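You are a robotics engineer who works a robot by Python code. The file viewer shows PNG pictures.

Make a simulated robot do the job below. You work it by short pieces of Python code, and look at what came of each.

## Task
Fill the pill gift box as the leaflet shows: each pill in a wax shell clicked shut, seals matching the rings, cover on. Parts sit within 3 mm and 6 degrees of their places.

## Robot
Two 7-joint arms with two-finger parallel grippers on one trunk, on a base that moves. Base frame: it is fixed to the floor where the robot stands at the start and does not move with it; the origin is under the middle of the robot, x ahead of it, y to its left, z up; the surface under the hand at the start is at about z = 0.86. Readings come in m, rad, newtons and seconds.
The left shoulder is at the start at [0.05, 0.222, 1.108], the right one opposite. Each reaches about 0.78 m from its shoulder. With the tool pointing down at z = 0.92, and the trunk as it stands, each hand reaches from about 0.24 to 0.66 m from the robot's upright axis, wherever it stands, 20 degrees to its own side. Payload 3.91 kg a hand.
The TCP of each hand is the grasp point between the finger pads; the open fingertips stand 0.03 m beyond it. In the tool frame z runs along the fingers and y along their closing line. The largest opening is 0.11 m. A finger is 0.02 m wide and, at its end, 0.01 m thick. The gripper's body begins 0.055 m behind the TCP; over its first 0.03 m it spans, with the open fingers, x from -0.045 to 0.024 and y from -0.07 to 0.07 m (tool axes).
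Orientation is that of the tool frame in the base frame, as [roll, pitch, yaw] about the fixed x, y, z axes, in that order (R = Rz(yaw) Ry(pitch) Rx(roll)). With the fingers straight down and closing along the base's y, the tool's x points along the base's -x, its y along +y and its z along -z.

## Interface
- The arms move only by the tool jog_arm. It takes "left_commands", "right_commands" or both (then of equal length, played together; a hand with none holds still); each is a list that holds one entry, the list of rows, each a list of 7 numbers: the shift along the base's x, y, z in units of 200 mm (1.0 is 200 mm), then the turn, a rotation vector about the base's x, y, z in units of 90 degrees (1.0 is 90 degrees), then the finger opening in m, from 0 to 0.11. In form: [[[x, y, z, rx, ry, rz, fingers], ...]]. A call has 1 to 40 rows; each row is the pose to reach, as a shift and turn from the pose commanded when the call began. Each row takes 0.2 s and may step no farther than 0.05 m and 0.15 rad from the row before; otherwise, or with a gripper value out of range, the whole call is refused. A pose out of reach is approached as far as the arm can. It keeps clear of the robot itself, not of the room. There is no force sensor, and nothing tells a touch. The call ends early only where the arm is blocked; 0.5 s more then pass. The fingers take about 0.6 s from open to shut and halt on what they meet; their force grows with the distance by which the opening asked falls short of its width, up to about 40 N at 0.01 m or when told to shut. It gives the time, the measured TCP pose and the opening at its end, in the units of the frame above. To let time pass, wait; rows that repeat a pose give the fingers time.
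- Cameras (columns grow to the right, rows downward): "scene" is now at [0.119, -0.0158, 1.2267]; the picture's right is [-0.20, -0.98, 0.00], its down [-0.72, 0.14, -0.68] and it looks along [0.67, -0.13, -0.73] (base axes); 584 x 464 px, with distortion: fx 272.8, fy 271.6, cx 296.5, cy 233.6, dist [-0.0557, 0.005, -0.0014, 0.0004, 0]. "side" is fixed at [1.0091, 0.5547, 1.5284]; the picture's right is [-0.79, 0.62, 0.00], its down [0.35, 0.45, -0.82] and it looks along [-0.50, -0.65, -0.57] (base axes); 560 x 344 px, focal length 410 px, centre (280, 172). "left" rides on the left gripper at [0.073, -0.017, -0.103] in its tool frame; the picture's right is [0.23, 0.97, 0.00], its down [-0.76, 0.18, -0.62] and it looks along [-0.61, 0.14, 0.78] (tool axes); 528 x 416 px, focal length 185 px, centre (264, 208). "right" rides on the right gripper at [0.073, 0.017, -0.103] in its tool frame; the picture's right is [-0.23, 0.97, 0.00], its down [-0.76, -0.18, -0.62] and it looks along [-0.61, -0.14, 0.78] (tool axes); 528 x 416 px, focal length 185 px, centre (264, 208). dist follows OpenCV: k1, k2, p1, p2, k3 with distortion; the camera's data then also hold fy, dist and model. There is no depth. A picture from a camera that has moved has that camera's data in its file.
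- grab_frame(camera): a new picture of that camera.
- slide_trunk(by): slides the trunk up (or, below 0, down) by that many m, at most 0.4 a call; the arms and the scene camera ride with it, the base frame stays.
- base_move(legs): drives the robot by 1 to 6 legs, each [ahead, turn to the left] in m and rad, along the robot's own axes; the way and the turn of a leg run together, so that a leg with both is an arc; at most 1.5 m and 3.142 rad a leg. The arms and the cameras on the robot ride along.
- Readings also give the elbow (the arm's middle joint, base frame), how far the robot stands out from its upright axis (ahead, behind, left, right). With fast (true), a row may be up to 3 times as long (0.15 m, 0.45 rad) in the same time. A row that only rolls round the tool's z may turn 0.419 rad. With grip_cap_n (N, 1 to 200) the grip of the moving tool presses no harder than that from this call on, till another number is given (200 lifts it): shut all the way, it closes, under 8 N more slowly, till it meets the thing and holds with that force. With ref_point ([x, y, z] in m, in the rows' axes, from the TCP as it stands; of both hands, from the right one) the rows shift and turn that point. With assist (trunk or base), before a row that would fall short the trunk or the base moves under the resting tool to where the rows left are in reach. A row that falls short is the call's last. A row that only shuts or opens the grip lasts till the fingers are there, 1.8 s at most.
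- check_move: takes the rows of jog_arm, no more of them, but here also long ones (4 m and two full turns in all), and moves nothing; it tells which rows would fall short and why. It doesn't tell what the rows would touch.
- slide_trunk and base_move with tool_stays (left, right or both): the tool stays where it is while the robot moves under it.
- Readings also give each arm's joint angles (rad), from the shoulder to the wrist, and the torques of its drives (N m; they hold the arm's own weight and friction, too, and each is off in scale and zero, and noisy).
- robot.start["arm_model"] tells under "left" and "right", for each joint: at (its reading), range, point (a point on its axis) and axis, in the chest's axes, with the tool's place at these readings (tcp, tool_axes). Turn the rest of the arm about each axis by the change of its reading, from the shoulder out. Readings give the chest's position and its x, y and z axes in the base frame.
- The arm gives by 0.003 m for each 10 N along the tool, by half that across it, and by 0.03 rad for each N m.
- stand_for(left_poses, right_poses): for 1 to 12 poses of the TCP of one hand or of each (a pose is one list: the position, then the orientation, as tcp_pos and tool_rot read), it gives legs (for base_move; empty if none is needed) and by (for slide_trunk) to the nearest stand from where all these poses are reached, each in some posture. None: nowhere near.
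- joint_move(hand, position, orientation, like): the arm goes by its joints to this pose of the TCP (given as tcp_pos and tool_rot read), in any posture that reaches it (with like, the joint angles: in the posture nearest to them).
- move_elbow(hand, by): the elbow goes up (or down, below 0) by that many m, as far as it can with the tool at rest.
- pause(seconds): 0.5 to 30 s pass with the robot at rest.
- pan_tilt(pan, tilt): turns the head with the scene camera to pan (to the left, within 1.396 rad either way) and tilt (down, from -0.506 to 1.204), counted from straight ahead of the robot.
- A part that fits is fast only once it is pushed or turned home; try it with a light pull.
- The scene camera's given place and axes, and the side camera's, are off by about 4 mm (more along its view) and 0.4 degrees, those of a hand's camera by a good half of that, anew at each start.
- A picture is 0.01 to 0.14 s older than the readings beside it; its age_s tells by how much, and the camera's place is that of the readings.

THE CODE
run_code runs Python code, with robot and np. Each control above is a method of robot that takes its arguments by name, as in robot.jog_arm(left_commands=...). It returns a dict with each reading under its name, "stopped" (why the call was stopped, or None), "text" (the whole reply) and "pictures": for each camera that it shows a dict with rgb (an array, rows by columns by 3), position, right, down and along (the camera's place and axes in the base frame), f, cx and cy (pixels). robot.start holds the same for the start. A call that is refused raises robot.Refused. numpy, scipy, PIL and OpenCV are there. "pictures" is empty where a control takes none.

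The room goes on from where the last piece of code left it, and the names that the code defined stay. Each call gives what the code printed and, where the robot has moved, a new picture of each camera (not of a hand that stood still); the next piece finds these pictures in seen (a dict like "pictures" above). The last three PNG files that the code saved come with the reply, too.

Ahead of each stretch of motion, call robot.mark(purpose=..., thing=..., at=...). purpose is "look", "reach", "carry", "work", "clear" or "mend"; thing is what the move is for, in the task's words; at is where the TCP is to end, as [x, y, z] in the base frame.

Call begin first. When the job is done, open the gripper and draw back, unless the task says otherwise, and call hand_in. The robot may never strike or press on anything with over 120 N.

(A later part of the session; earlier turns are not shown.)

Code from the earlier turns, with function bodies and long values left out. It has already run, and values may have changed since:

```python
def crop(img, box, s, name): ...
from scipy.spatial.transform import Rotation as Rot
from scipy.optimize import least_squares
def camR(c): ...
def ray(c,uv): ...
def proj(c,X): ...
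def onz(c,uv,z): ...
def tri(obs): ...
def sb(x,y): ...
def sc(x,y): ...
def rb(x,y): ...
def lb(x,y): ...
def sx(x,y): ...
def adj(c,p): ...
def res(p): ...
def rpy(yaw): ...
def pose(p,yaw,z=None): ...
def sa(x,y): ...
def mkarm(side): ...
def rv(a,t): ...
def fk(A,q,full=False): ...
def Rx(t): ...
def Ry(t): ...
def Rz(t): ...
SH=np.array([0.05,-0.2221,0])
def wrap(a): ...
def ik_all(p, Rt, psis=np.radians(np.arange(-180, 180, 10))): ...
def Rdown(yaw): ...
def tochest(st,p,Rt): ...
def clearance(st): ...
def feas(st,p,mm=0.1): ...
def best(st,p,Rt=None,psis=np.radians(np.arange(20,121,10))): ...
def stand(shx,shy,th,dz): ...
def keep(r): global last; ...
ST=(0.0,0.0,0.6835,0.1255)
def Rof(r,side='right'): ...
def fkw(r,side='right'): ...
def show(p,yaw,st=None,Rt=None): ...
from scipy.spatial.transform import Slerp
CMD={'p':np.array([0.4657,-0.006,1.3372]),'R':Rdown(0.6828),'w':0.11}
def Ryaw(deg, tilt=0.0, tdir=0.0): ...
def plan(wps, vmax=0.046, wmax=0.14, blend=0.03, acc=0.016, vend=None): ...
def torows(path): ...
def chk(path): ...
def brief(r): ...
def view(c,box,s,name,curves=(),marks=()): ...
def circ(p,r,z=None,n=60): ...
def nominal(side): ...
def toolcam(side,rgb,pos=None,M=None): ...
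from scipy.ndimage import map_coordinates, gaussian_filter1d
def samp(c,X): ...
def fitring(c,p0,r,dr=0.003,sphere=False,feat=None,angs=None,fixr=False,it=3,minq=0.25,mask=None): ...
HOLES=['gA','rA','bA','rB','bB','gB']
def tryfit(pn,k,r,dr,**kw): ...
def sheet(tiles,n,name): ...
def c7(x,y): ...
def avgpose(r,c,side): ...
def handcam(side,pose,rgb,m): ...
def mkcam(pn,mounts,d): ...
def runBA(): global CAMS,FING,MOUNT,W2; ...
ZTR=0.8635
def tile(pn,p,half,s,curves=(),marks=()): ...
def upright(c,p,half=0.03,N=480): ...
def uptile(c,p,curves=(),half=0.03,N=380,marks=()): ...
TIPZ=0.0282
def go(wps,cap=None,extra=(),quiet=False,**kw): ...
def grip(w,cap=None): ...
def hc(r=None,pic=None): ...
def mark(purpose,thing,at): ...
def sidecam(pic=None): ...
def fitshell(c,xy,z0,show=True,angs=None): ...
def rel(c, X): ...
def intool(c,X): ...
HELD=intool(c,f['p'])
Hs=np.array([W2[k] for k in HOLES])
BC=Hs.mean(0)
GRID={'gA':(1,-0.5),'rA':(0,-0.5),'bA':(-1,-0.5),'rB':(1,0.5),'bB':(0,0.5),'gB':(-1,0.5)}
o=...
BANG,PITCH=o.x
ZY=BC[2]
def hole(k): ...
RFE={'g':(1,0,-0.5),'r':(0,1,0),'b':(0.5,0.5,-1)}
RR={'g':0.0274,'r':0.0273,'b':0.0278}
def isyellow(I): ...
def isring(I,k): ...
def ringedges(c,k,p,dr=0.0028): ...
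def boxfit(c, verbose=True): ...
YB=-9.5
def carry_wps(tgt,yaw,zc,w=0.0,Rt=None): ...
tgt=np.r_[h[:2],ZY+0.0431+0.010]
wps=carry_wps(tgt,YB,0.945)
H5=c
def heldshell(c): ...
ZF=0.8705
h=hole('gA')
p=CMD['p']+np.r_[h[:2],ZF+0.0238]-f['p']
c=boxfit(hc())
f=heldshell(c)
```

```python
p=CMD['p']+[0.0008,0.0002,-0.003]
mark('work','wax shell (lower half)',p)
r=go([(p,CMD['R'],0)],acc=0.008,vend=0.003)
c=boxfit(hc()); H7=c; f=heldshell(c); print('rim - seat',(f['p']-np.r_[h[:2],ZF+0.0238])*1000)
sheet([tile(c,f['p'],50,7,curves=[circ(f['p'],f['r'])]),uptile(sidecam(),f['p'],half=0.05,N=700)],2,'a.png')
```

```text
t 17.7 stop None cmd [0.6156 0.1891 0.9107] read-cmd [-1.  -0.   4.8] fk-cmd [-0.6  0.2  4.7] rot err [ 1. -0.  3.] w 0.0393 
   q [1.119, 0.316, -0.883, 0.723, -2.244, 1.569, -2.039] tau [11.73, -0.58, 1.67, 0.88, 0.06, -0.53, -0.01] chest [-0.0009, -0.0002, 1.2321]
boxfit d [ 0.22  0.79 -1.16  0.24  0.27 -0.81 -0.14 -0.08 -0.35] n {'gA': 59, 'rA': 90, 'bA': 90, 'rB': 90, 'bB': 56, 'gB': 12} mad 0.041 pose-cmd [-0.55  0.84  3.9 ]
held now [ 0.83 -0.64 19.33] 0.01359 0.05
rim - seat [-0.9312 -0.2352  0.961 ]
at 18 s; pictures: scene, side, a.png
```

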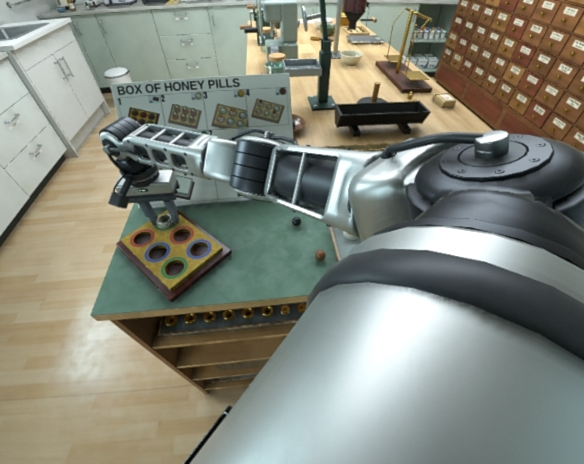

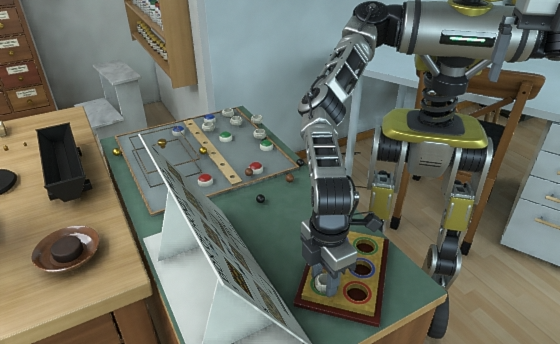

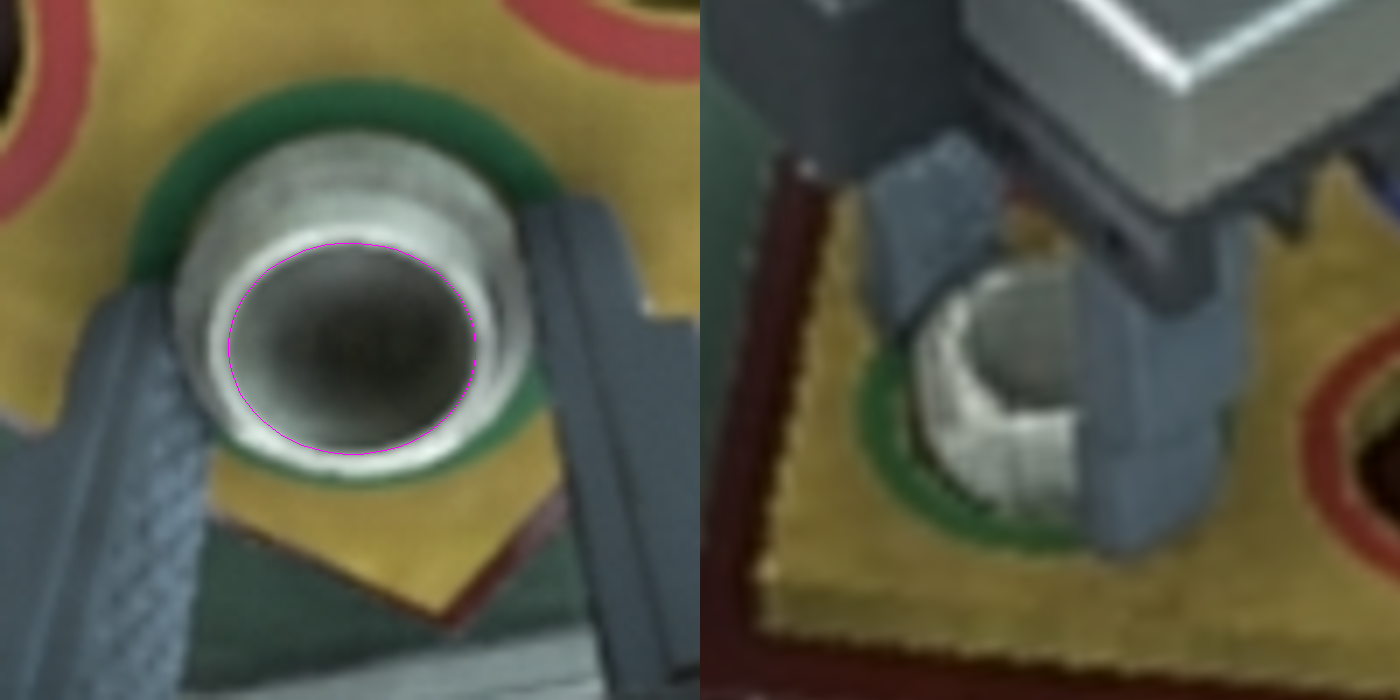

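```python
mark('clear','wax shell (lower half)',CMD['p']+[0,0,0.004])
p=CMD['p']+[-0.0006,0,0.004]
r=go([(p,CMD['R'],0.0)],acc=0.008,vend=0.005,extra=[(p,CMD['R'],0.054)])
c=boxfit(hc()); H8=c; f=heldshell(c); print('rim - seat',(f['p']-np.r_[h[:2],ZF+0.0238])*1000)
sheet([tile(c,f['p'],50,7,curves=[circ(f['p'],f['r'])]),uptile(sidecam(),f['p'],half=0.05,N=700)],2,'a.png')
SHO=Rz(ST[2])@SH
def arc_wps(p0,R0_,p1,R1_,w0,w1,zc,rmin=0.31):
    # level transfer between two points, bowed away from the shoulder if needed
    a=np.r_[p0[:2],zc]; b=np.r_[p1[:2],zc]; d=b-a; t=np.clip(((SHO-a)[:2]@d[:2])/max(d[:2]@d[:2],1e-9),0,1); m=a+t*d; v=(m-SHO)[:2]; out=[]
    if np.linalg.norm(v)<rmin and 0.1<t<0.9:
        m[:2]=SHO[:2]+v/np.linalg.norm(v)*(rmin+0.01); out.append((m,Slerp([0,1],Rot.from_matrix([R0_,R1_]))(t).as_matrix(),w0+(w1-w0)*t))
    return out+[(b,R1_,w1)]
def transfer(p1,R1_,w1,zc,rmin=0.31):
    a=CMD['p'].copy(); a[2]=zc; w=[(a,CMD['R'],CMD['w'])]+arc_wps(a,CMD['R'],p1,R1_,CMD['w'],w1,zc,rmin)
    if abs(p1[2]-zc)>1e-4: w.append((np.array(p1,float),R1_,w1))
    return w
for k,yaw in [('sh2',-70),('sh3',-70),('sh4',-80),('sh5',-80),('sh6',-85)]:
    p=np.r_[W2[k][:2],ZTR+0.0138+TIPZ]
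    wps=transfer(p+[0,0,0.026],Ryaw(yaw),0.06,0.94)+[(p,Ryaw(yaw),0.056)]
    print(k,len(plan(wps)),chk(plan(wps)), best(ST,p,Ryaw(yaw))[2].round(2))
```

```text
t 18.4 stop None cmd [0.615  0.1891 0.9147] read-cmd [-0.3  0.2  0.8] fk-cmd [-0.4  0.7  0.1] rot err [ 1. -0.  3.] w 0.0541 
   q [1.117, 0.318, -0.885, 0.731, -2.244, 1.571, -2.035] tau [14.65, -0.1, 2.76, 1.92, 0.0, 0.06, 0.05] chest [-0.0002, 0.0002, 1.232]
boxfit d [ 0.3   0.73 -0.85  0.3  -0.72 -1.44 -0.2  -0.07 -0.35] n {'gA': 73, 'rA': 90, 'bA': 90, 'rB': 90, 'bB': 56, 'gB': 12} mad 0.047 pose-cmd [0.08 1.08 0.02]
held now [ 1.3  -0.28 19.32] 0.01333 0.08
rim - seat [-1.2843  0.4259  1.0825]
sh2 18 every row is in reach [-0.88  0.3   1.18  2.09 -2.21  1.77 -1.92]
sh3 20 every row is in reach [-0.8   0.75  1.24  1.29 -2.16  1.64 -2.26]
sh4 20 every row is in reach [-0.9   0.44  1.35  1.66 -2.17  1.71 -2.08]
sh5 21 every row is in reach [-0.8   0.51  1.51  1.38 -2.3   1.75 -2.36]
sh6 20 every row is in reach [-0.92  0.21  1.41  1.88 -2.18  1.74 -2.04]
at 18 s; pictures: scene, right, side, a.png
```

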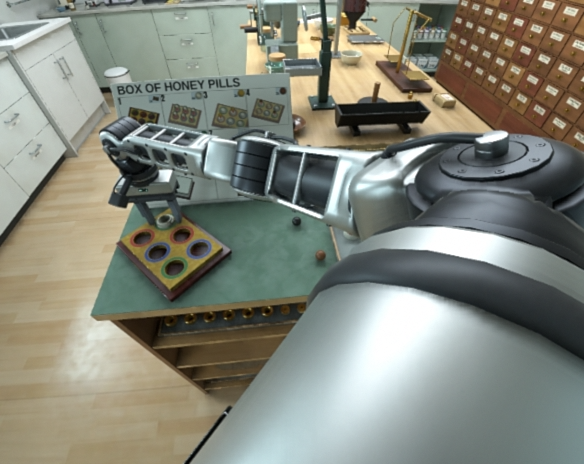

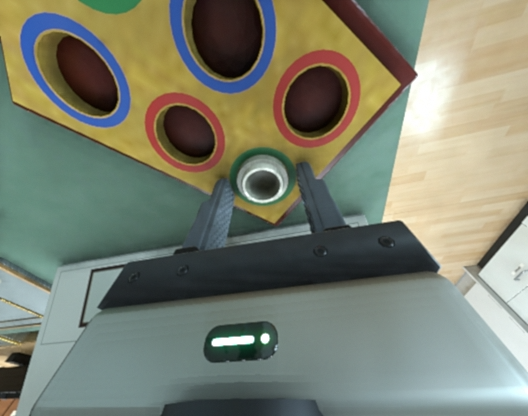

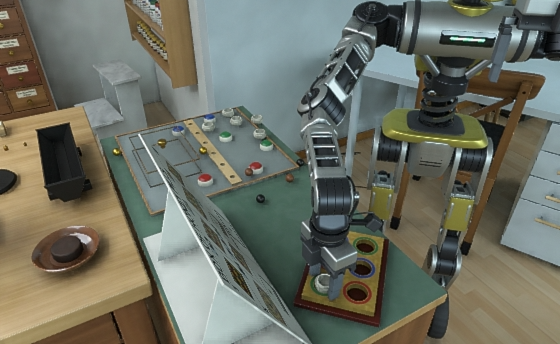

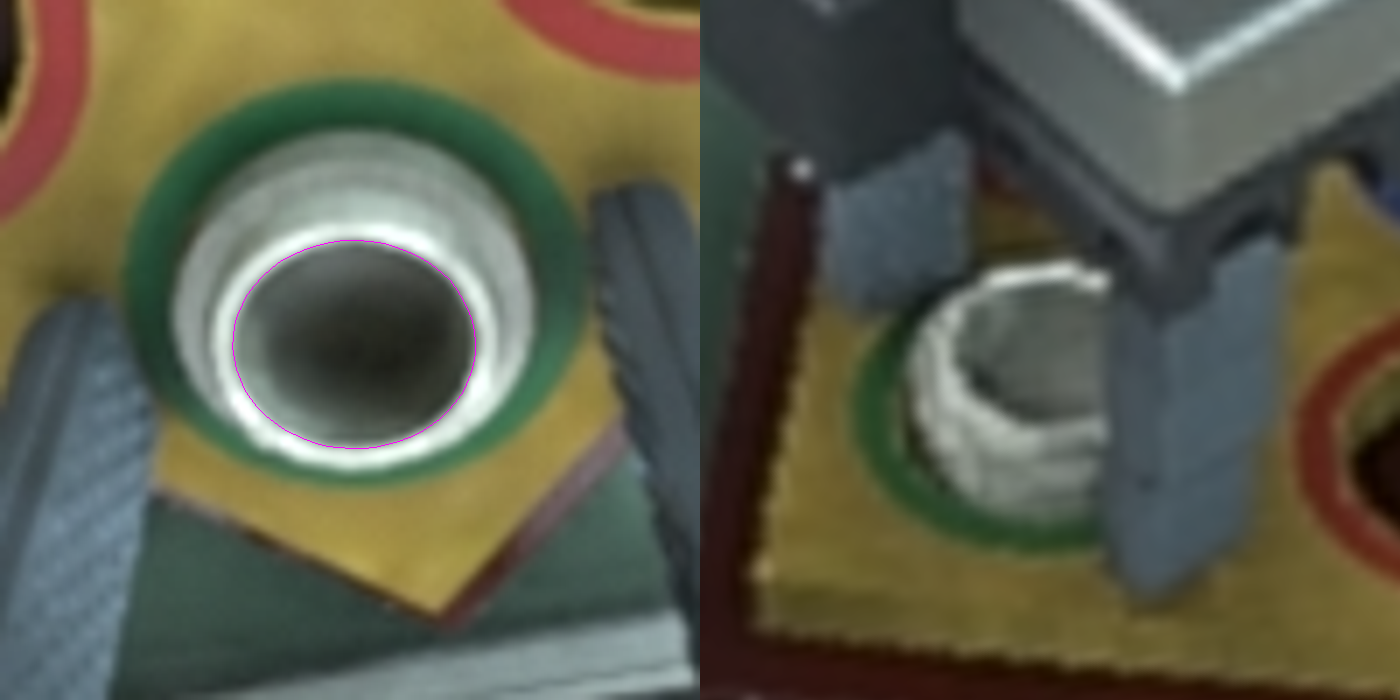

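```python
def shell_hover(k,yaw,z0):
    p=np.r_[W2[k][:2],z0+0.0138+TIPZ]
    wps=transfer(p+[0,0,0.026],Ryaw(yaw),0.06,0.946)
    t=chk(plan(wps)); assert t.startswith('every'),t
    mark('reach','wax shell (lower half)',p)
    go(wps); c=hc(); f=fitshell(c,p[:2],z0); print(k,'at',f['p'],'r',round(f['r'],5),'mad',round(f['mad'],2),'vs map',np.round((f['p'][:2]-p[:2])*1000,1))
    return c,f
c,f=shell_hover('sh2',-70,ZTR); H9=c
sheet([tile(c,f['p'],50,7,curves=[circ(f['p'],f['r'])])],1,'a.png')
```

```text
t 22.5 stop None cmd [ 0.3679 -0.3722  0.9315] read-cmd [-0.7  0.4  0.7] fk-cmd [-1.5  1.5  0.3] rot err [ 5. -4. -5.] w 0.0595 
   q [0.384, 2.271, -1.731, 2.133, -1.183, 0.274, -1.742] tau [-1.89, 9.46, 1.86, -1.55, -0.02, 0.06, 0.07] chest [-0.0002, 0.0008, 1.2342]
sh2 at [ 0.3663 -0.3733  0.8873] r 0.01344 mad 0.07 vs map [-1.7 -1.1]
at 23 s; pictures: scene, right, side, a.png
```

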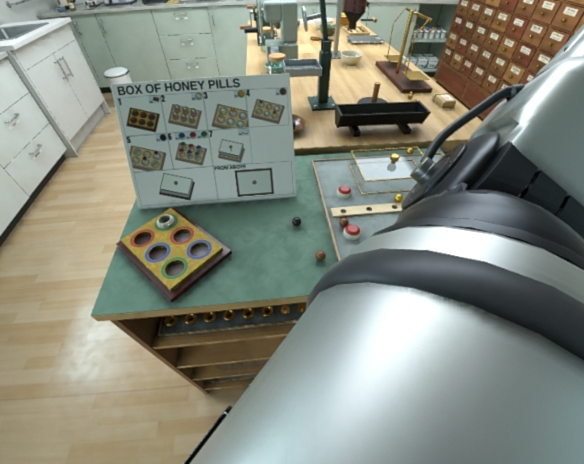

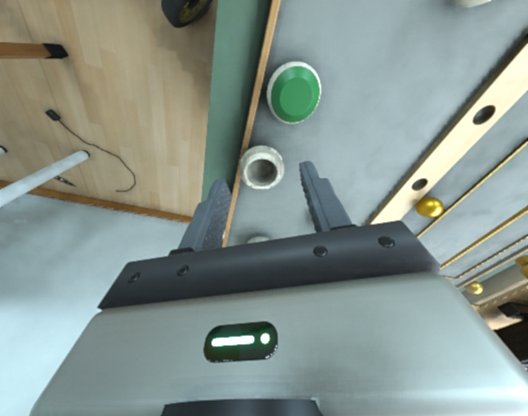

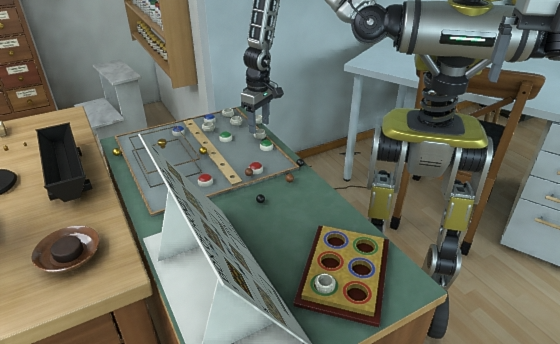

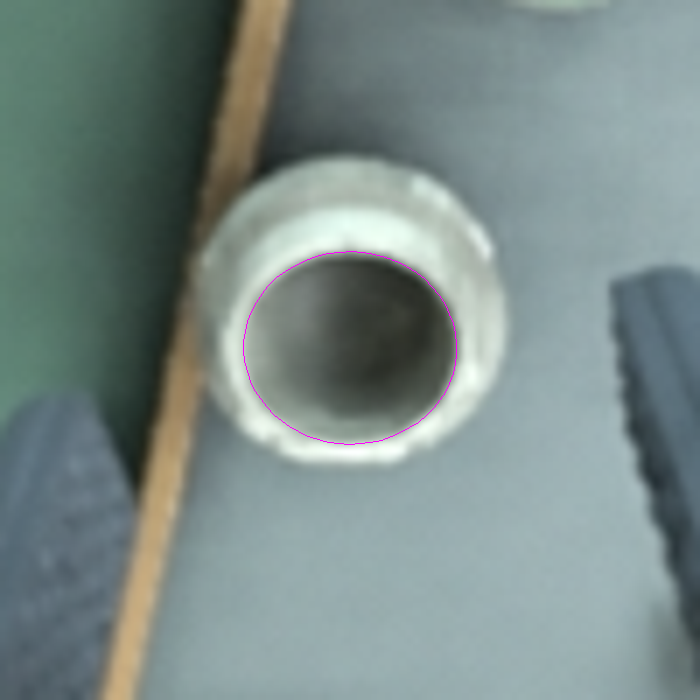

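```python
p=np.r_[rel(c,f['p'])[:2],ZTR+0.0138+TIPZ]
sv=dict(CMD)
pa=plan([(p,CMD['R'],0.056)]); CMD.update(p=p,w=0.056)
for k in ['rB','gB']:
    CMD.update(p=p)
    pb=plan(transfer(np.r_[hole(k)[:2],0.9365],Ryaw(YB),0.056,0.955)); CMD.update(sv)
    print(k,len(pa+pb),chk(pa+pb))
CMD.update(sv)
```

```text
rB 22 every row is in reach
gB 20 right hand would fall short: row 18, 19, 20 (row 18: joint 1, 2 at its end (1 is at the shoulder); short by 0.029 m and 0.052 rad; another posture of the arm reaches the last pose; with assist the robot looks for a place from which the rows are in reach)
at 23 s; pictures: scene, side
```

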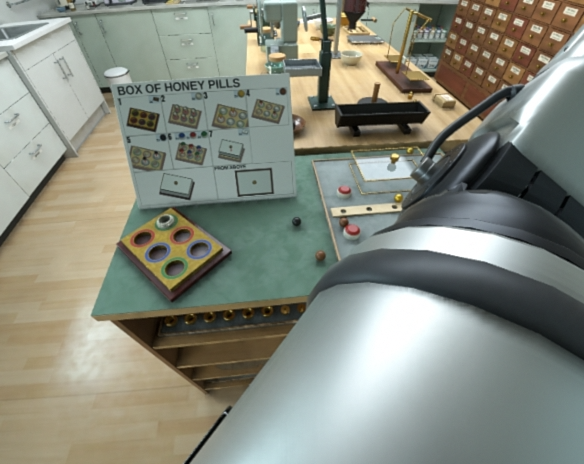

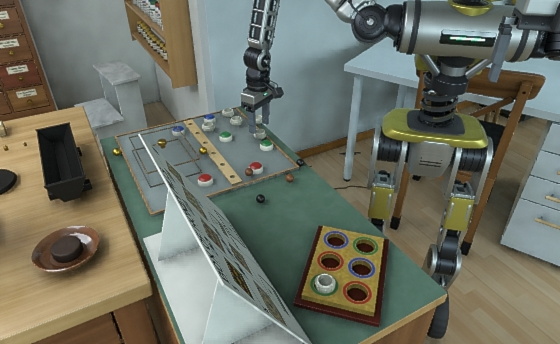

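```python
def shell_grasp(c,f,z0):
    global HELD
    p=np.r_[rel(c,f['p'])[:2],z0+0.0138+TIPZ]
    go([(p,CMD['R'],0.056)],acc=0.01,quiet=True)
    c=hc(); f=fitshell(c,p[:2],z0); t=intool(c,f['p']); print('before grip',np.round(t*1000,1),round(f['r'],5),round(f['mad'],2))
    assert f['mad']<0.15 and np.abs(t[:2]).max()<0.0035,'shell not centred'
    r=grip(0.0,cap=14); assert 0.037<r['right_width']<0.042
    c=hc(); f=fitshell(c,p[:2],z0); HELD=intool(c,f['p']); print('held',np.round(HELD*1000,1),round(f['r'],5),round(f['mad'],2))
    return c,f
def find_route(p1,R1_,w1,zc,tail=()):
    for rmin in (0.31,0.35,0.39,0.43,0.28):
        wps=transfer(p1,R1_,w1,zc,rmin); t=chk(plan(wps+list(tail)))
        if t.startswith('every'): return wps
        print(rmin,t)
    raise RuntimeError('no route')
def shell_carry(k):
    h=hole(k); off=Ryaw(YB)@HELD
    tgt=np.r_[h[:2]-off[:2],ZY+0.0431+0.008]
    wps=find_route(tgt,Ryaw(YB),0.0,0.956,[(tgt-[0,0,0.021],Ryaw(YB),0.0)])
    mark('carry','wax shell (lower half)',np.r_[tgt[:2],0.914])
    go(wps); c=boxfit(hc()); f=heldshell(c); print('to hole',np.round((h-f['p'])*1000,2))
    return c,f
c,f=shell_grasp(c,f,ZTR); t1=tile(c,f['p'],50,7,curves=[circ(f['p'],f['r'])])
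c,f=shell_carry('rB'); H10=c
sheet([t1,tile(c,f['p'],50,7,curves=[circ(f['p'],f['r']),circ(hole('rB'),0.02)])],2,'a.png')
g=fitring(c,np.r_[hole('gA')[:2],ZF+0.0238],0.0135,feat=(1,1,1)); print('gA shell',(g['p']-hole('gA'))*1000,g['r'],g['mad'])
```

```text
before grip [-0.4 -0.9 18.7] 0.01359 0.08
t 25.2 stop None cmd [ 0.3671 -0.3734  0.9055] read-cmd [-0.4  0.5 -1.4] fk-cmd [-1.3  1.   0.7] rot err [ 4.  1. -1.] w 0.0384 
   q [0.321, 2.173, -1.735, 2.087, -1.225, 0.195, -1.679] tau [-1.55, 9.94, 1.47, -1.28, -0.05, -0.01, 0.06] chest [-0.0002, 0.0008, 1.2342]
held [-0.7 -0.3 18.3] 0.01351 0.11
t 29.9 stop None cmd [0.5773 0.2422 0.9345] read-cmd [-2.8  0.3  0.3] fk-cmd [-3.6  0.2 -0.9] rot err [3. 1. 0.] w 0.0383 
   q [1.169, 0.215, -0.955, 0.737, -2.211, 1.599, -1.904] tau [16.15, -0.02, 3.47, 2.7, -0.02, -0.06, 0.08] chest [-0.0004, 0.0, 1.2318]
boxfit d [ 0.43  1.02  0.51  0.13 -0.38 -0.29 -0.21 -0.12 -0.35] n {'gA': 24, 'rA': 90, 'bA': 90, 'rB': 44, 'bB': 90, 'gB': 90} mad 0.051 pose-cmd [-2.63  1.23  0.36]
held now [-0.51 -0.27 18.31] 0.0135 0.14
to hole [  2.84  -1.3  -33.14]
gA shell [ 0.3305  1.0448 10.8875] 0.012076995857744448 0.4015690439691765
at 30 s; pictures: scene, right, side, a.png
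```

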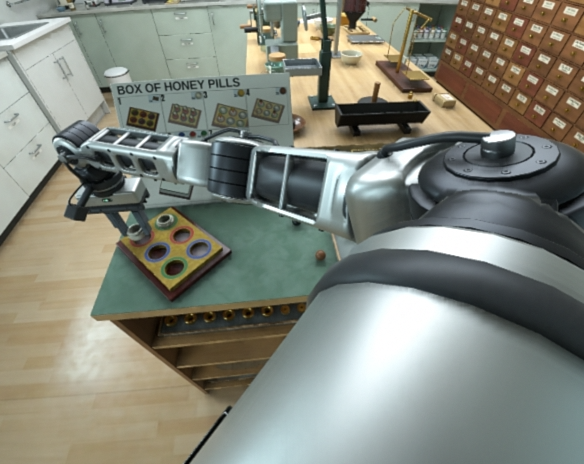

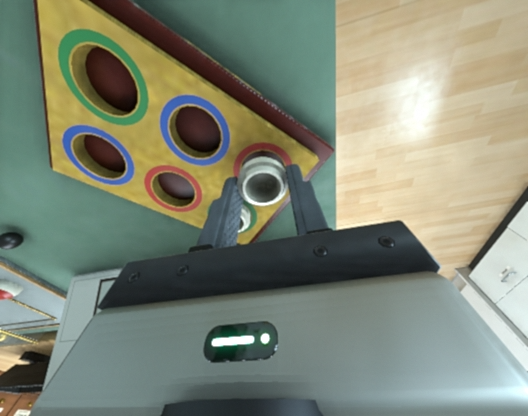

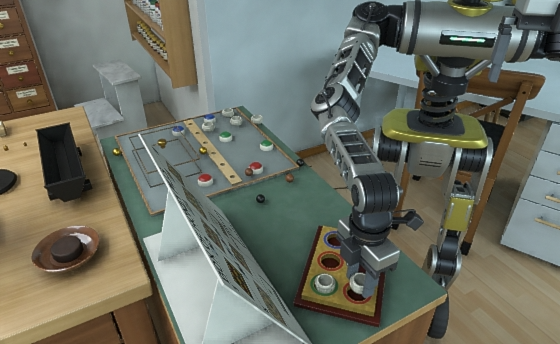

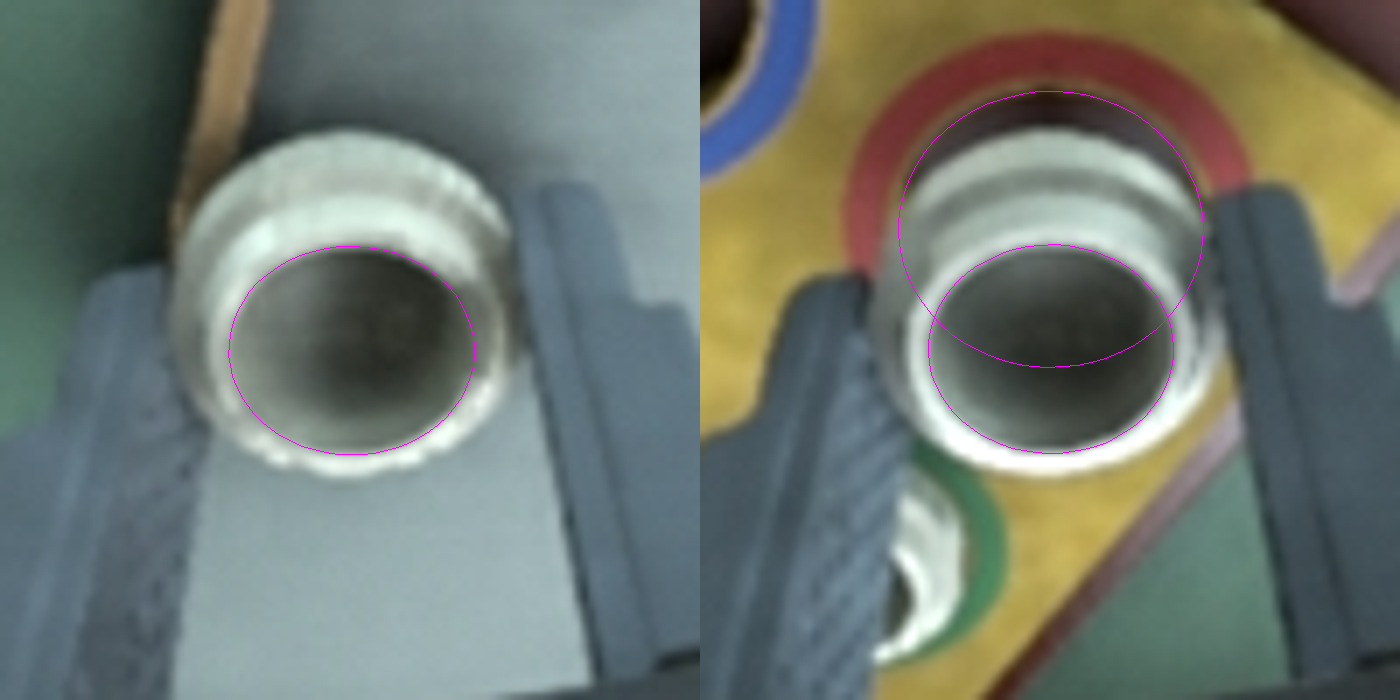

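```python
c=boxfit(hc()); f=heldshell(c); h=hole('rB'); d=np.r_[h[:2],ZF+0.0238]-f['p']; print(d*1000)
p=CMD['p']+d+[0,0,0.007]-np.r_[0.3*d[:2],0]
mark('carry','wax shell (lower half)',CMD['p']+d)
r=go([(p,CMD['R'],0)],acc=0.008,vend=0.004)
c=boxfit(hc()); f=heldshell(c); d=np.r_[h[:2],ZF+0.0238]-f['p']; print(d*1000)
```

```text
boxfit d [ 0.42  1.02  0.5   0.09 -0.5  -0.29 -0.22 -0.12 -0.35] n {'gA': 24, 'rA': 90, 'bA': 90, 'rB': 44, 'bB': 90, 'gB': 90} mad 0.052 pose-cmd [-2.64  1.22  0.35]
held now [-0.5  -0.26 18.31] 0.0135 0.13
[  2.8552  -1.3019 -22.25  ]
t 30.8 stop None cmd [0.5793 0.2413 0.9193] read-cmd [-1.1  0.2 -1.1] fk-cmd [-1.4 -0.2 -1.7] rot err [ 3.  1. -2.] w 0.0383 
   q [1.162, 0.197, -0.963, 0.672, -2.215, 1.552, -1.936] tau [16.81, -0.55, 3.19, 2.78, 0.05, -0.04, -0.01] chest [-0.0004, 0.0, 1.2318]
boxfit d [ 0.37  0.91 -0.41  0.79 -1.17  0.32 -0.19 -0.13 -0.35] n {'gA': 40, 'rA': 90, 'bA': 90, 'rB': 38, 'bB': 90, 'gB': 90} mad 0.05 pose-cmd [-0.56  0.61 -1.69]
held now [-0.48 -0.26 18.31] 0.0135 0.15
[-1.2064  0.2017 -4.9634]
at 31 s; pictures: scene, right, side
```

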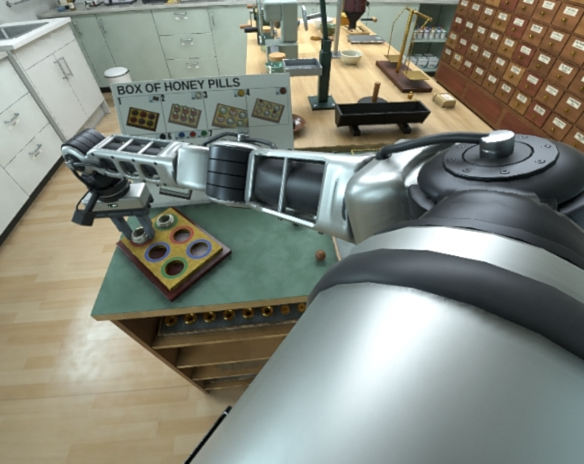

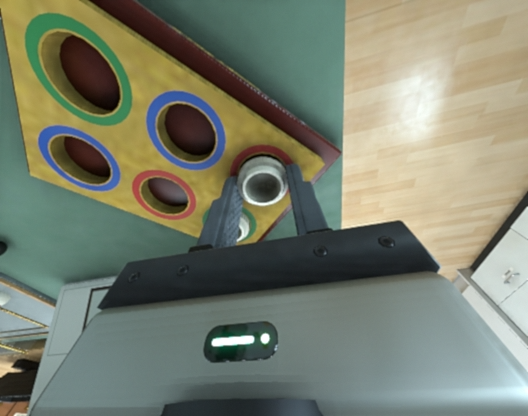

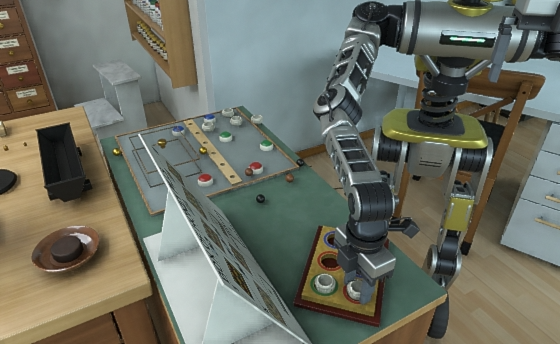

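```python
def shell_set(k,d,gain=0.6):
    h=hole(k); p=CMD['p']+np.r_[gain*d[:2],d[2]]
    go([(p,CMD['R'],0)],acc=0.008,vend=0.004,quiet=True)
    c=boxfit(hc()); f=heldshell(c); e=(f['p']-np.r_[h[:2],ZF+0.0238])*1000; print('rim - seat',e)
    assert np.abs(e).max()<2.5
    mark('clear','wax shell (lower half)',CMD['p'])
    grip(0.054)
    c=boxfit(hc(),False); g=fitring(c,np.r_[h[:2],ZF+0.0238],0.0135,feat=(1,1,1)); print('released',k,np.round((g['p']-h)[:2]*1000,2),round(g['r'],5),round(g['mad'],2))
    return c,g
c,g=shell_set('rB',d); H11=c
sheet([tile(c,g['p'],50,7,curves=[circ(g['p'],g['r'])]),uptile(sidecam(),g['p'],half=0.08,N=700)],2,'a.png')
```

```text
boxfit d [ 0.05  0.49 -1.23  0.25 -0.78  0.14 -0.19 -0.12 -0.34] n {'gA': 37, 'rA': 90, 'bA': 90, 'rB': 38, 'bB': 90, 'gB': 90} mad 0.048 pose-cmd [-0.58  0.73  0.58]
held now [-0.53 -0.26 18.31] 0.01354 0.15
rim - seat [0.5526 0.0311 2.2657]
t 32.1 stop None cmd [0.5786 0.2415 0.9143] read-cmd [-1.2  2.2  2.4] fk-cmd [-1.4  1.3  1.1] rot err [ 0. -1.  0.] w 0.0538 
   q [1.162, 0.19, -0.967, 0.661, -2.217, 1.543, -1.937] tau [14.13, 0.06, 2.38, 1.64, -0.08, 0.22, 0.07] chest [-0.0007, 0.0001, 1.2318]
released rB [-0.44 -0.84] 0.01349 0.04
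at 32 s; pictures: scene, right, side, a.png
```

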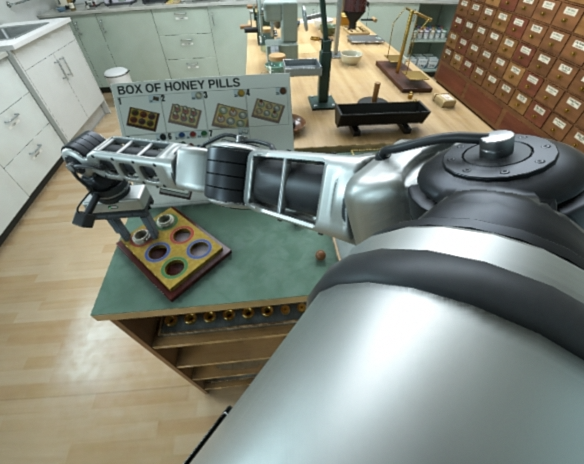

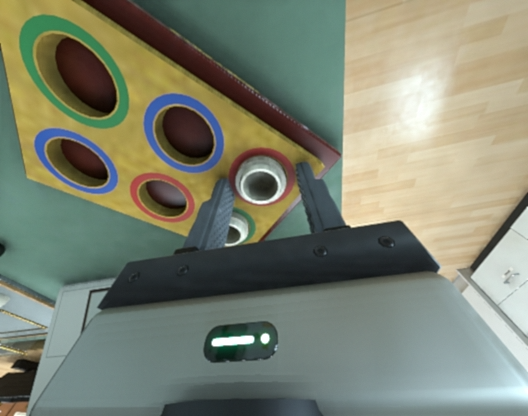

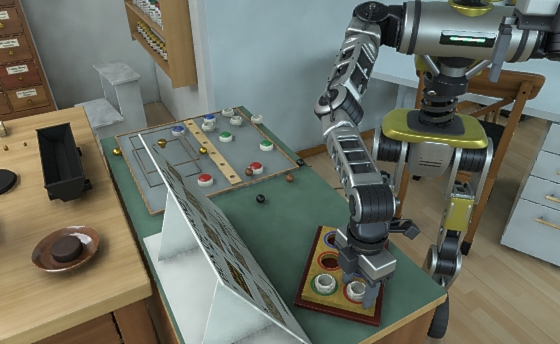

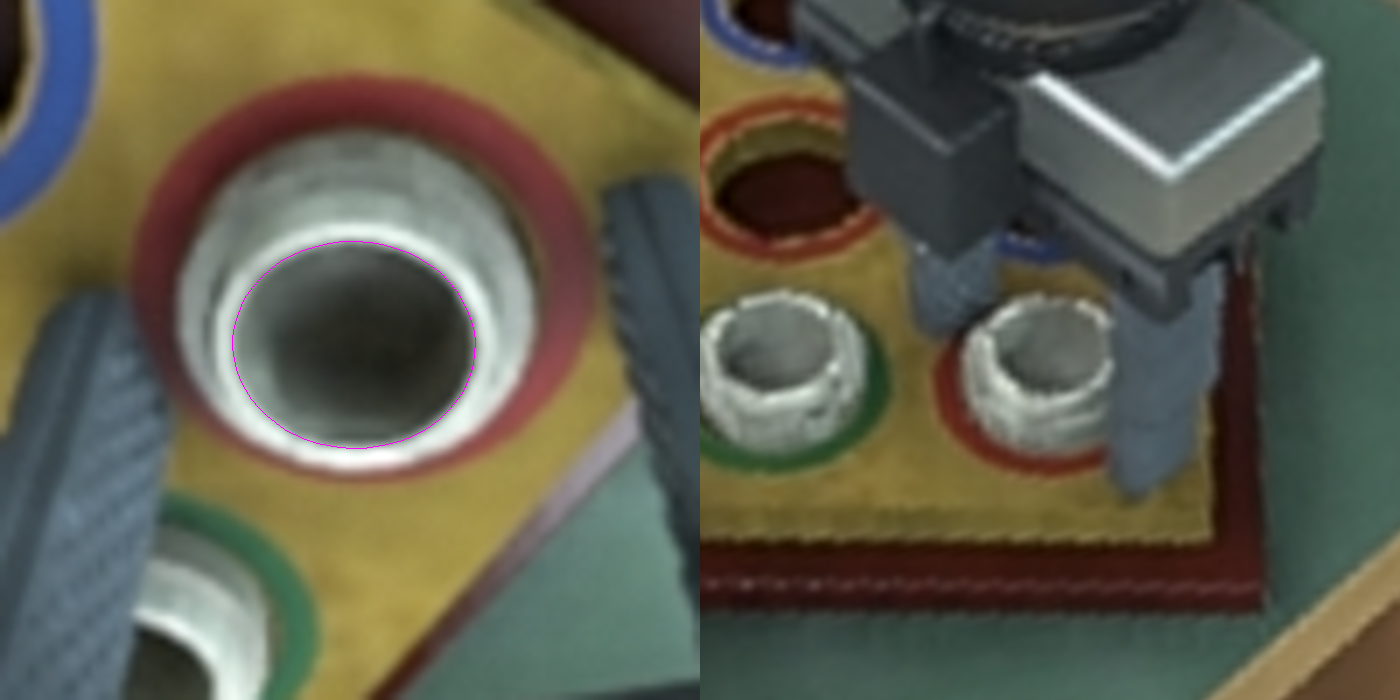

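```python
TIPC=0.0313
def shell_grasp(c,f,z0):
    global HELD
    p=np.r_[rel(c,f['p'])[:2],z0+0.0435]
    go([(p,CMD['R'],0.056)],acc=0.01,quiet=True)
    c=hc(); f=fitshell(c,p[:2],z0); t=intool(c,f['p']); print('before grip',np.round(t*1000,1),round(f['r'],5),round(f['mad'],2))
    assert f['mad']<0.2 and np.abs(t[:2]).max()<0.0035,'shell not centred'
    r=grip(0.0,cap=14); assert 0.037<r['right_width']<0.042
    c=hc(); f=fitshell(c,p[:2],z0); HELD=intool(c,f['p']); print('held',np.round(HELD*1000,1),round(f['r'],5),round(f['mad'],2))
    return c,f
BIAS=np.array([-0.0002,0.0009,0])
def shell_carry(k):
    h=hole(k); off=Ryaw(YB)@HELD
    tgt=np.r_[h[:2]-off[:2]-BIAS[:2],ZY+0.0435+0.002]
    wps=find_route(tgt,Ryaw(YB),0.0,0.956,[(tgt-[0,0,0.013],Ryaw(YB),0.0)])
    mark('carry','wax shell (lower half)',np.r_[tgt[:2],0.9155])
    go(wps,vend=0.004); c=boxfit(hc()); f=heldshell(c); print('to hole',np.round((h-f['p'])*1000,2))
    return c,f
def shell_set(k,c,f):
    h=hole(k); d=h-f['p']; dz=max(ZF+0.0238-f['p'][2],ZY+TIPC+0.0008-c['pose'][0][2])
    # part of the standing error is friction, which lets go as the arm moves
    stand_err=(c['pose'][0]-CMD['p']-BIAS)
    p=CMD['p']+np.r_[d[:2],dz]+0.5*stand_err
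    go([(p,CMD['R'],0)],acc=0.008,vend=0.003,quiet=True)
    c=boxfit(hc()); f=heldshell(c); e=(f['p']-np.r_[h[:2],ZF+0.0238])*1000; print('rim - seat',e,'tcp z',c['pose'][0][2])
    assert np.abs(e[:2]).max()<2.2 and e[2]<3.2
    mark('clear','wax shell (lower half)',CMD['p'])
    grip(0.054)
    c=boxfit(hc(),False); g=fitring(c,np.r_[h[:2],ZF+0.0238],0.0135,feat=(1,1,1)); print('released',k,np.round((g['p']-h)[:2]*1000,2),round(g['r'],5),round(g['mad'],2))
    return c,g
def shell_cycle(s,yaw,z0,k):
    c,f=shell_hover(s,yaw,z0); assert f['mad']<0.2 and abs(f['r']-0.0135)<0.0006
    c,f=shell_grasp(c,f,z0); t1=tile(c,f['p'],50,7,curves=[circ(f['p'],f['r'])])
    c,f=shell_carry(k); assert f['mad']<0.25
    c,g=shell_set(k,c,f)
    sheet([t1,tile(c,g['p'],50,7,curves=[circ(g['p'],g['r'])])],2,'a.png')
shell_cycle('sh3',-70,ZTR,'rA')
```

```text
t 36.5 stop None cmd [ 0.4718 -0.5112  0.9315] read-cmd [ 0.1 -1.1 -0.3] fk-cmd [-0.8 -1.3 -1.3] rot err [ 0. -1.  2.] w 0.0597 
   q [0.696, 2.037, -1.838, 1.328, -0.688, 0.763, -2.405] tau [-2.32, 11.06, 2.94, -3.44, -0.04, 0.0, 0.07] chest [-0.0003, 0.0, 1.2319]
sh3 at [ 0.471  -0.5128  0.8873] r 0.01351 mad 0.07 vs map [-0.8 -1.6]
before grip [-0.2 -1.3 19.2] 0.01357 0.05
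t 39.7 stop None cmd [ 0.4711 -0.5113  0.907 ] read-cmd [-0.7 -1.   0.3] fk-cmd [-0.  -0.5 -1. ] rot err [-1. -1.  2.] w 0.0389 
   q [0.73, 1.979, -1.908, 1.295, -0.66, 0.717, -2.424] tau [-1.62, 10.5, 2.43, -3.87, 0.05, 0.04, 0.03] chest [-0.0004, 0.0, 1.2319]
held [-0.3 -0.6 19.2] 0.01356 0.11
t 44.0 stop None cmd [0.5629 0.1523 0.9289] read-cmd [-0.2  0.9 -0.4] fk-cmd [-0.7  1.4 -1.1] rot err [-3. -1.  4.] w 0.0383 
   q [0.951, 0.527, -0.86, 1.262, -2.187, 1.714, -1.799] tau [13.67, 1.52, 4.97, 2.72, 0.01, -0.04, 0.08] chest [-0.0004, 0.0001, 1.2314]
boxfit d [ 0.73  0.55 -1.12  0.47 -0.44 -0.29 -0.19 -0.06 -0.36] n {'gA': 43, 'rA': 43, 'bA': 90, 'rB': 76, 'bB': 90, 'gB': 58} mad 0.035 pose-cmd [ 0.07  1.34 -1.6 ]
held now [-0.04 -0.59 19.24] 0.01347 0.05
to hole [ -0.07  -0.46 -24.66]
boxfit d [-0.13  0.44 -1.17  0.51 -0.15 -0.57 -0.21 -0.06 -0.36] n {'gA': 43, 'rA': 40, 'bA': 90, 'rB': 73, 'bB': 90, 'gB': 56} mad 0.043 pose-cmd [-0.04  1.57 -1.25]
held now [-0.03 -0.61 19.24] 0.01347 0.06
rim - seat [0.0183 0.457  1.5152] tcp z 0.9150580625808106
t 45.6 stop None cmd [0.563  0.1521 0.9163] read-cmd [ 0.   1.3 -0.7] fk-cmd [-0.1  0.7 -0.9] rot err [-1. -1.  4.] w 0.0534 
   q [0.937, 0.524, -0.871, 1.244, -2.196, 1.684, -1.806] tau [14.11, 1.38, 4.78, 2.35, 0.07, 0.03, 0.03] chest [-0.0004, 0.0, 1.2314]
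released rA [0.09 0.26] 0.01346 0.06
at 46 s; pictures: scene, right, side, a.png
```

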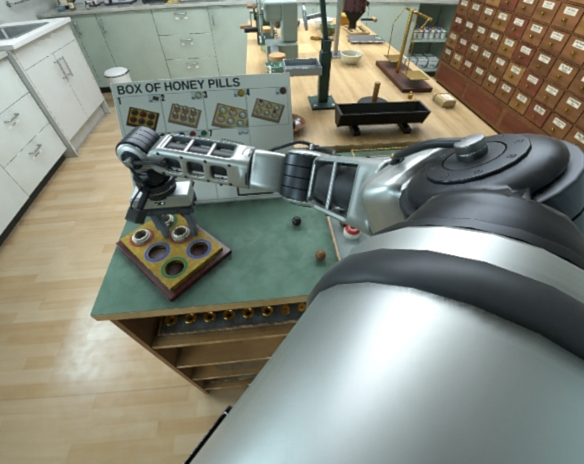

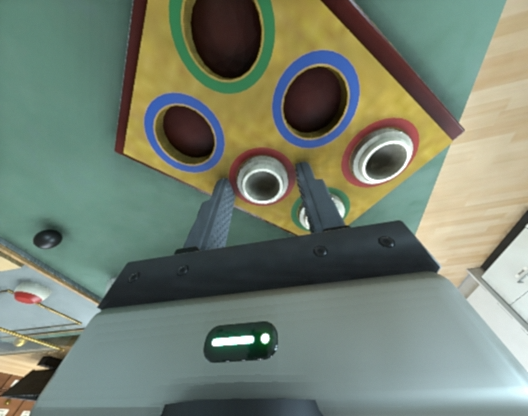

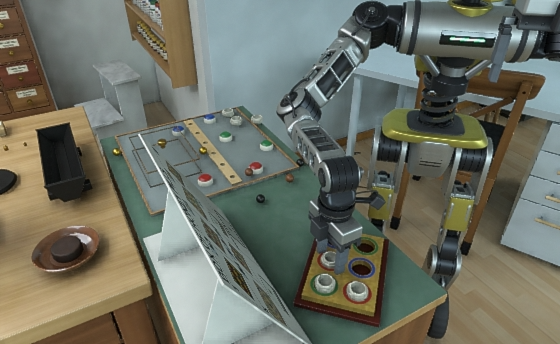

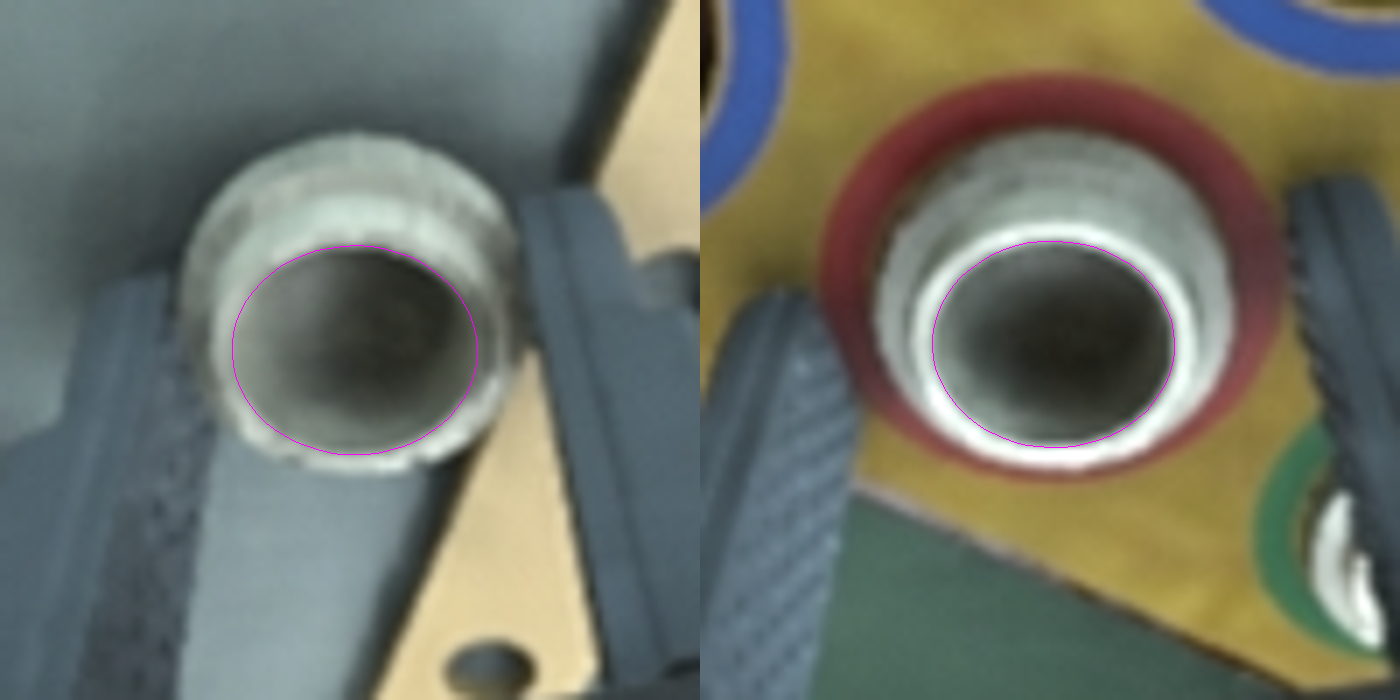

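```python
shell_cycle('sh5',-85,ZTR,'bB')
```

```text
t 50.0 stop None cmd [ 0.3678 -0.5566  0.9315] read-cmd [2.  0.  0.7] fk-cmd [ 1.  -0.5 -0.7] rot err [1. 6. 1.] w 0.0595 
   q [0.925, 2.251, -2.117, 1.419, -0.73, 0.73, -2.328] tau [-5.55, 7.4, 2.81, -3.3, -0.06, -0.02, 0.09] chest [0.0005, -0.0003, 1.2302]
sh5 at [ 0.3661 -0.5585  0.8873] r 0.01343 mad 0.09 vs map [-1.7 -1.9]
before grip [ 0.1  0.5 19.6] 0.01354 0.09
t 52.6 stop None cmd [ 0.3643 -0.5582  0.907 ] read-cmd [-1.4 -0.9  0.3] fk-cmd [ 1.4  0.4 -1.5] rot err [-1. -2. -0.] w 0.0391 
   q [0.998, 2.211, -2.206, 1.388, -0.724, 0.681, -2.346] tau [-5.5, 6.58, 2.55, -3.77, 0.03, 0.06, 0.04] chest [0.0003, -0.0002, 1.2302]
held [-0.5 -0.6 19.5] 0.01359 0.1
t 57.9 stop None cmd [0.5256 0.2045 0.9289] read-cmd [-0.4  0.5 -0.9] fk-cmd [-0.1  0.6 -2.3] rot err [ 1.  1. -4.] w 0.0391 
   q [1.087, 0.452, -1.112, 1.227, -2.053, 1.625, -1.628] tau [14.44, 0.46, 5.17, 1.99, 0.02, -0.02, 0.06] chest [0.0003, -0.0002, 1.23]
boxfit d [-0.15  1.09 -0.67  0.35  0.7  -0.02 -0.24 -0.1  -0.3 ] n {'gA': 33, 'rA': 34, 'bA': 90, 'rB': 43, 'bB': 42, 'gB': 90} mad 0.056 pose-cmd [-0.59  1.48 -2.35]
held now [-0.3  -0.52 19.5 ] 0.01348 0.06
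to hole [  0.64  -0.74 -23.64]
boxfit d [ 0.3   0.93  0.09  1.05  0.32 -0.58 -0.21 -0.1  -0.3 ] n {'gA': 26, 'rA': 37, 'bA': 90, 'rB': 41, 'bB': 41, 'gB': 90} mad 0.049 pose-cmd [ 0.98  0.97 -1.34]
held now [-0.28 -0.53 19.5 ] 0.01346 0.06
rim - seat [ 1.3635 -0.2063  1.5443] tcp z 0.9153499899742801
t 59.4 stop None cmd [0.526  0.2041 0.9167] read-cmd [ 0.5 -0.1 -0.8] fk-cmd [ 0.6  0.5 -2.1] rot err [2. 2. 5.] w 0.0542 
   q [1.073, 0.447, -1.121, 1.204, -2.059, 1.597, -1.649] tau [15.21, 0.25, 5.22, 1.46, 0.04, 0.05, 0.02] chest [0.0003, -0.0002, 1.23]
released bB [ 0.98 -0.02] 0.0134 0.07
at 59 s; pictures: scene, right, side, a.png
```

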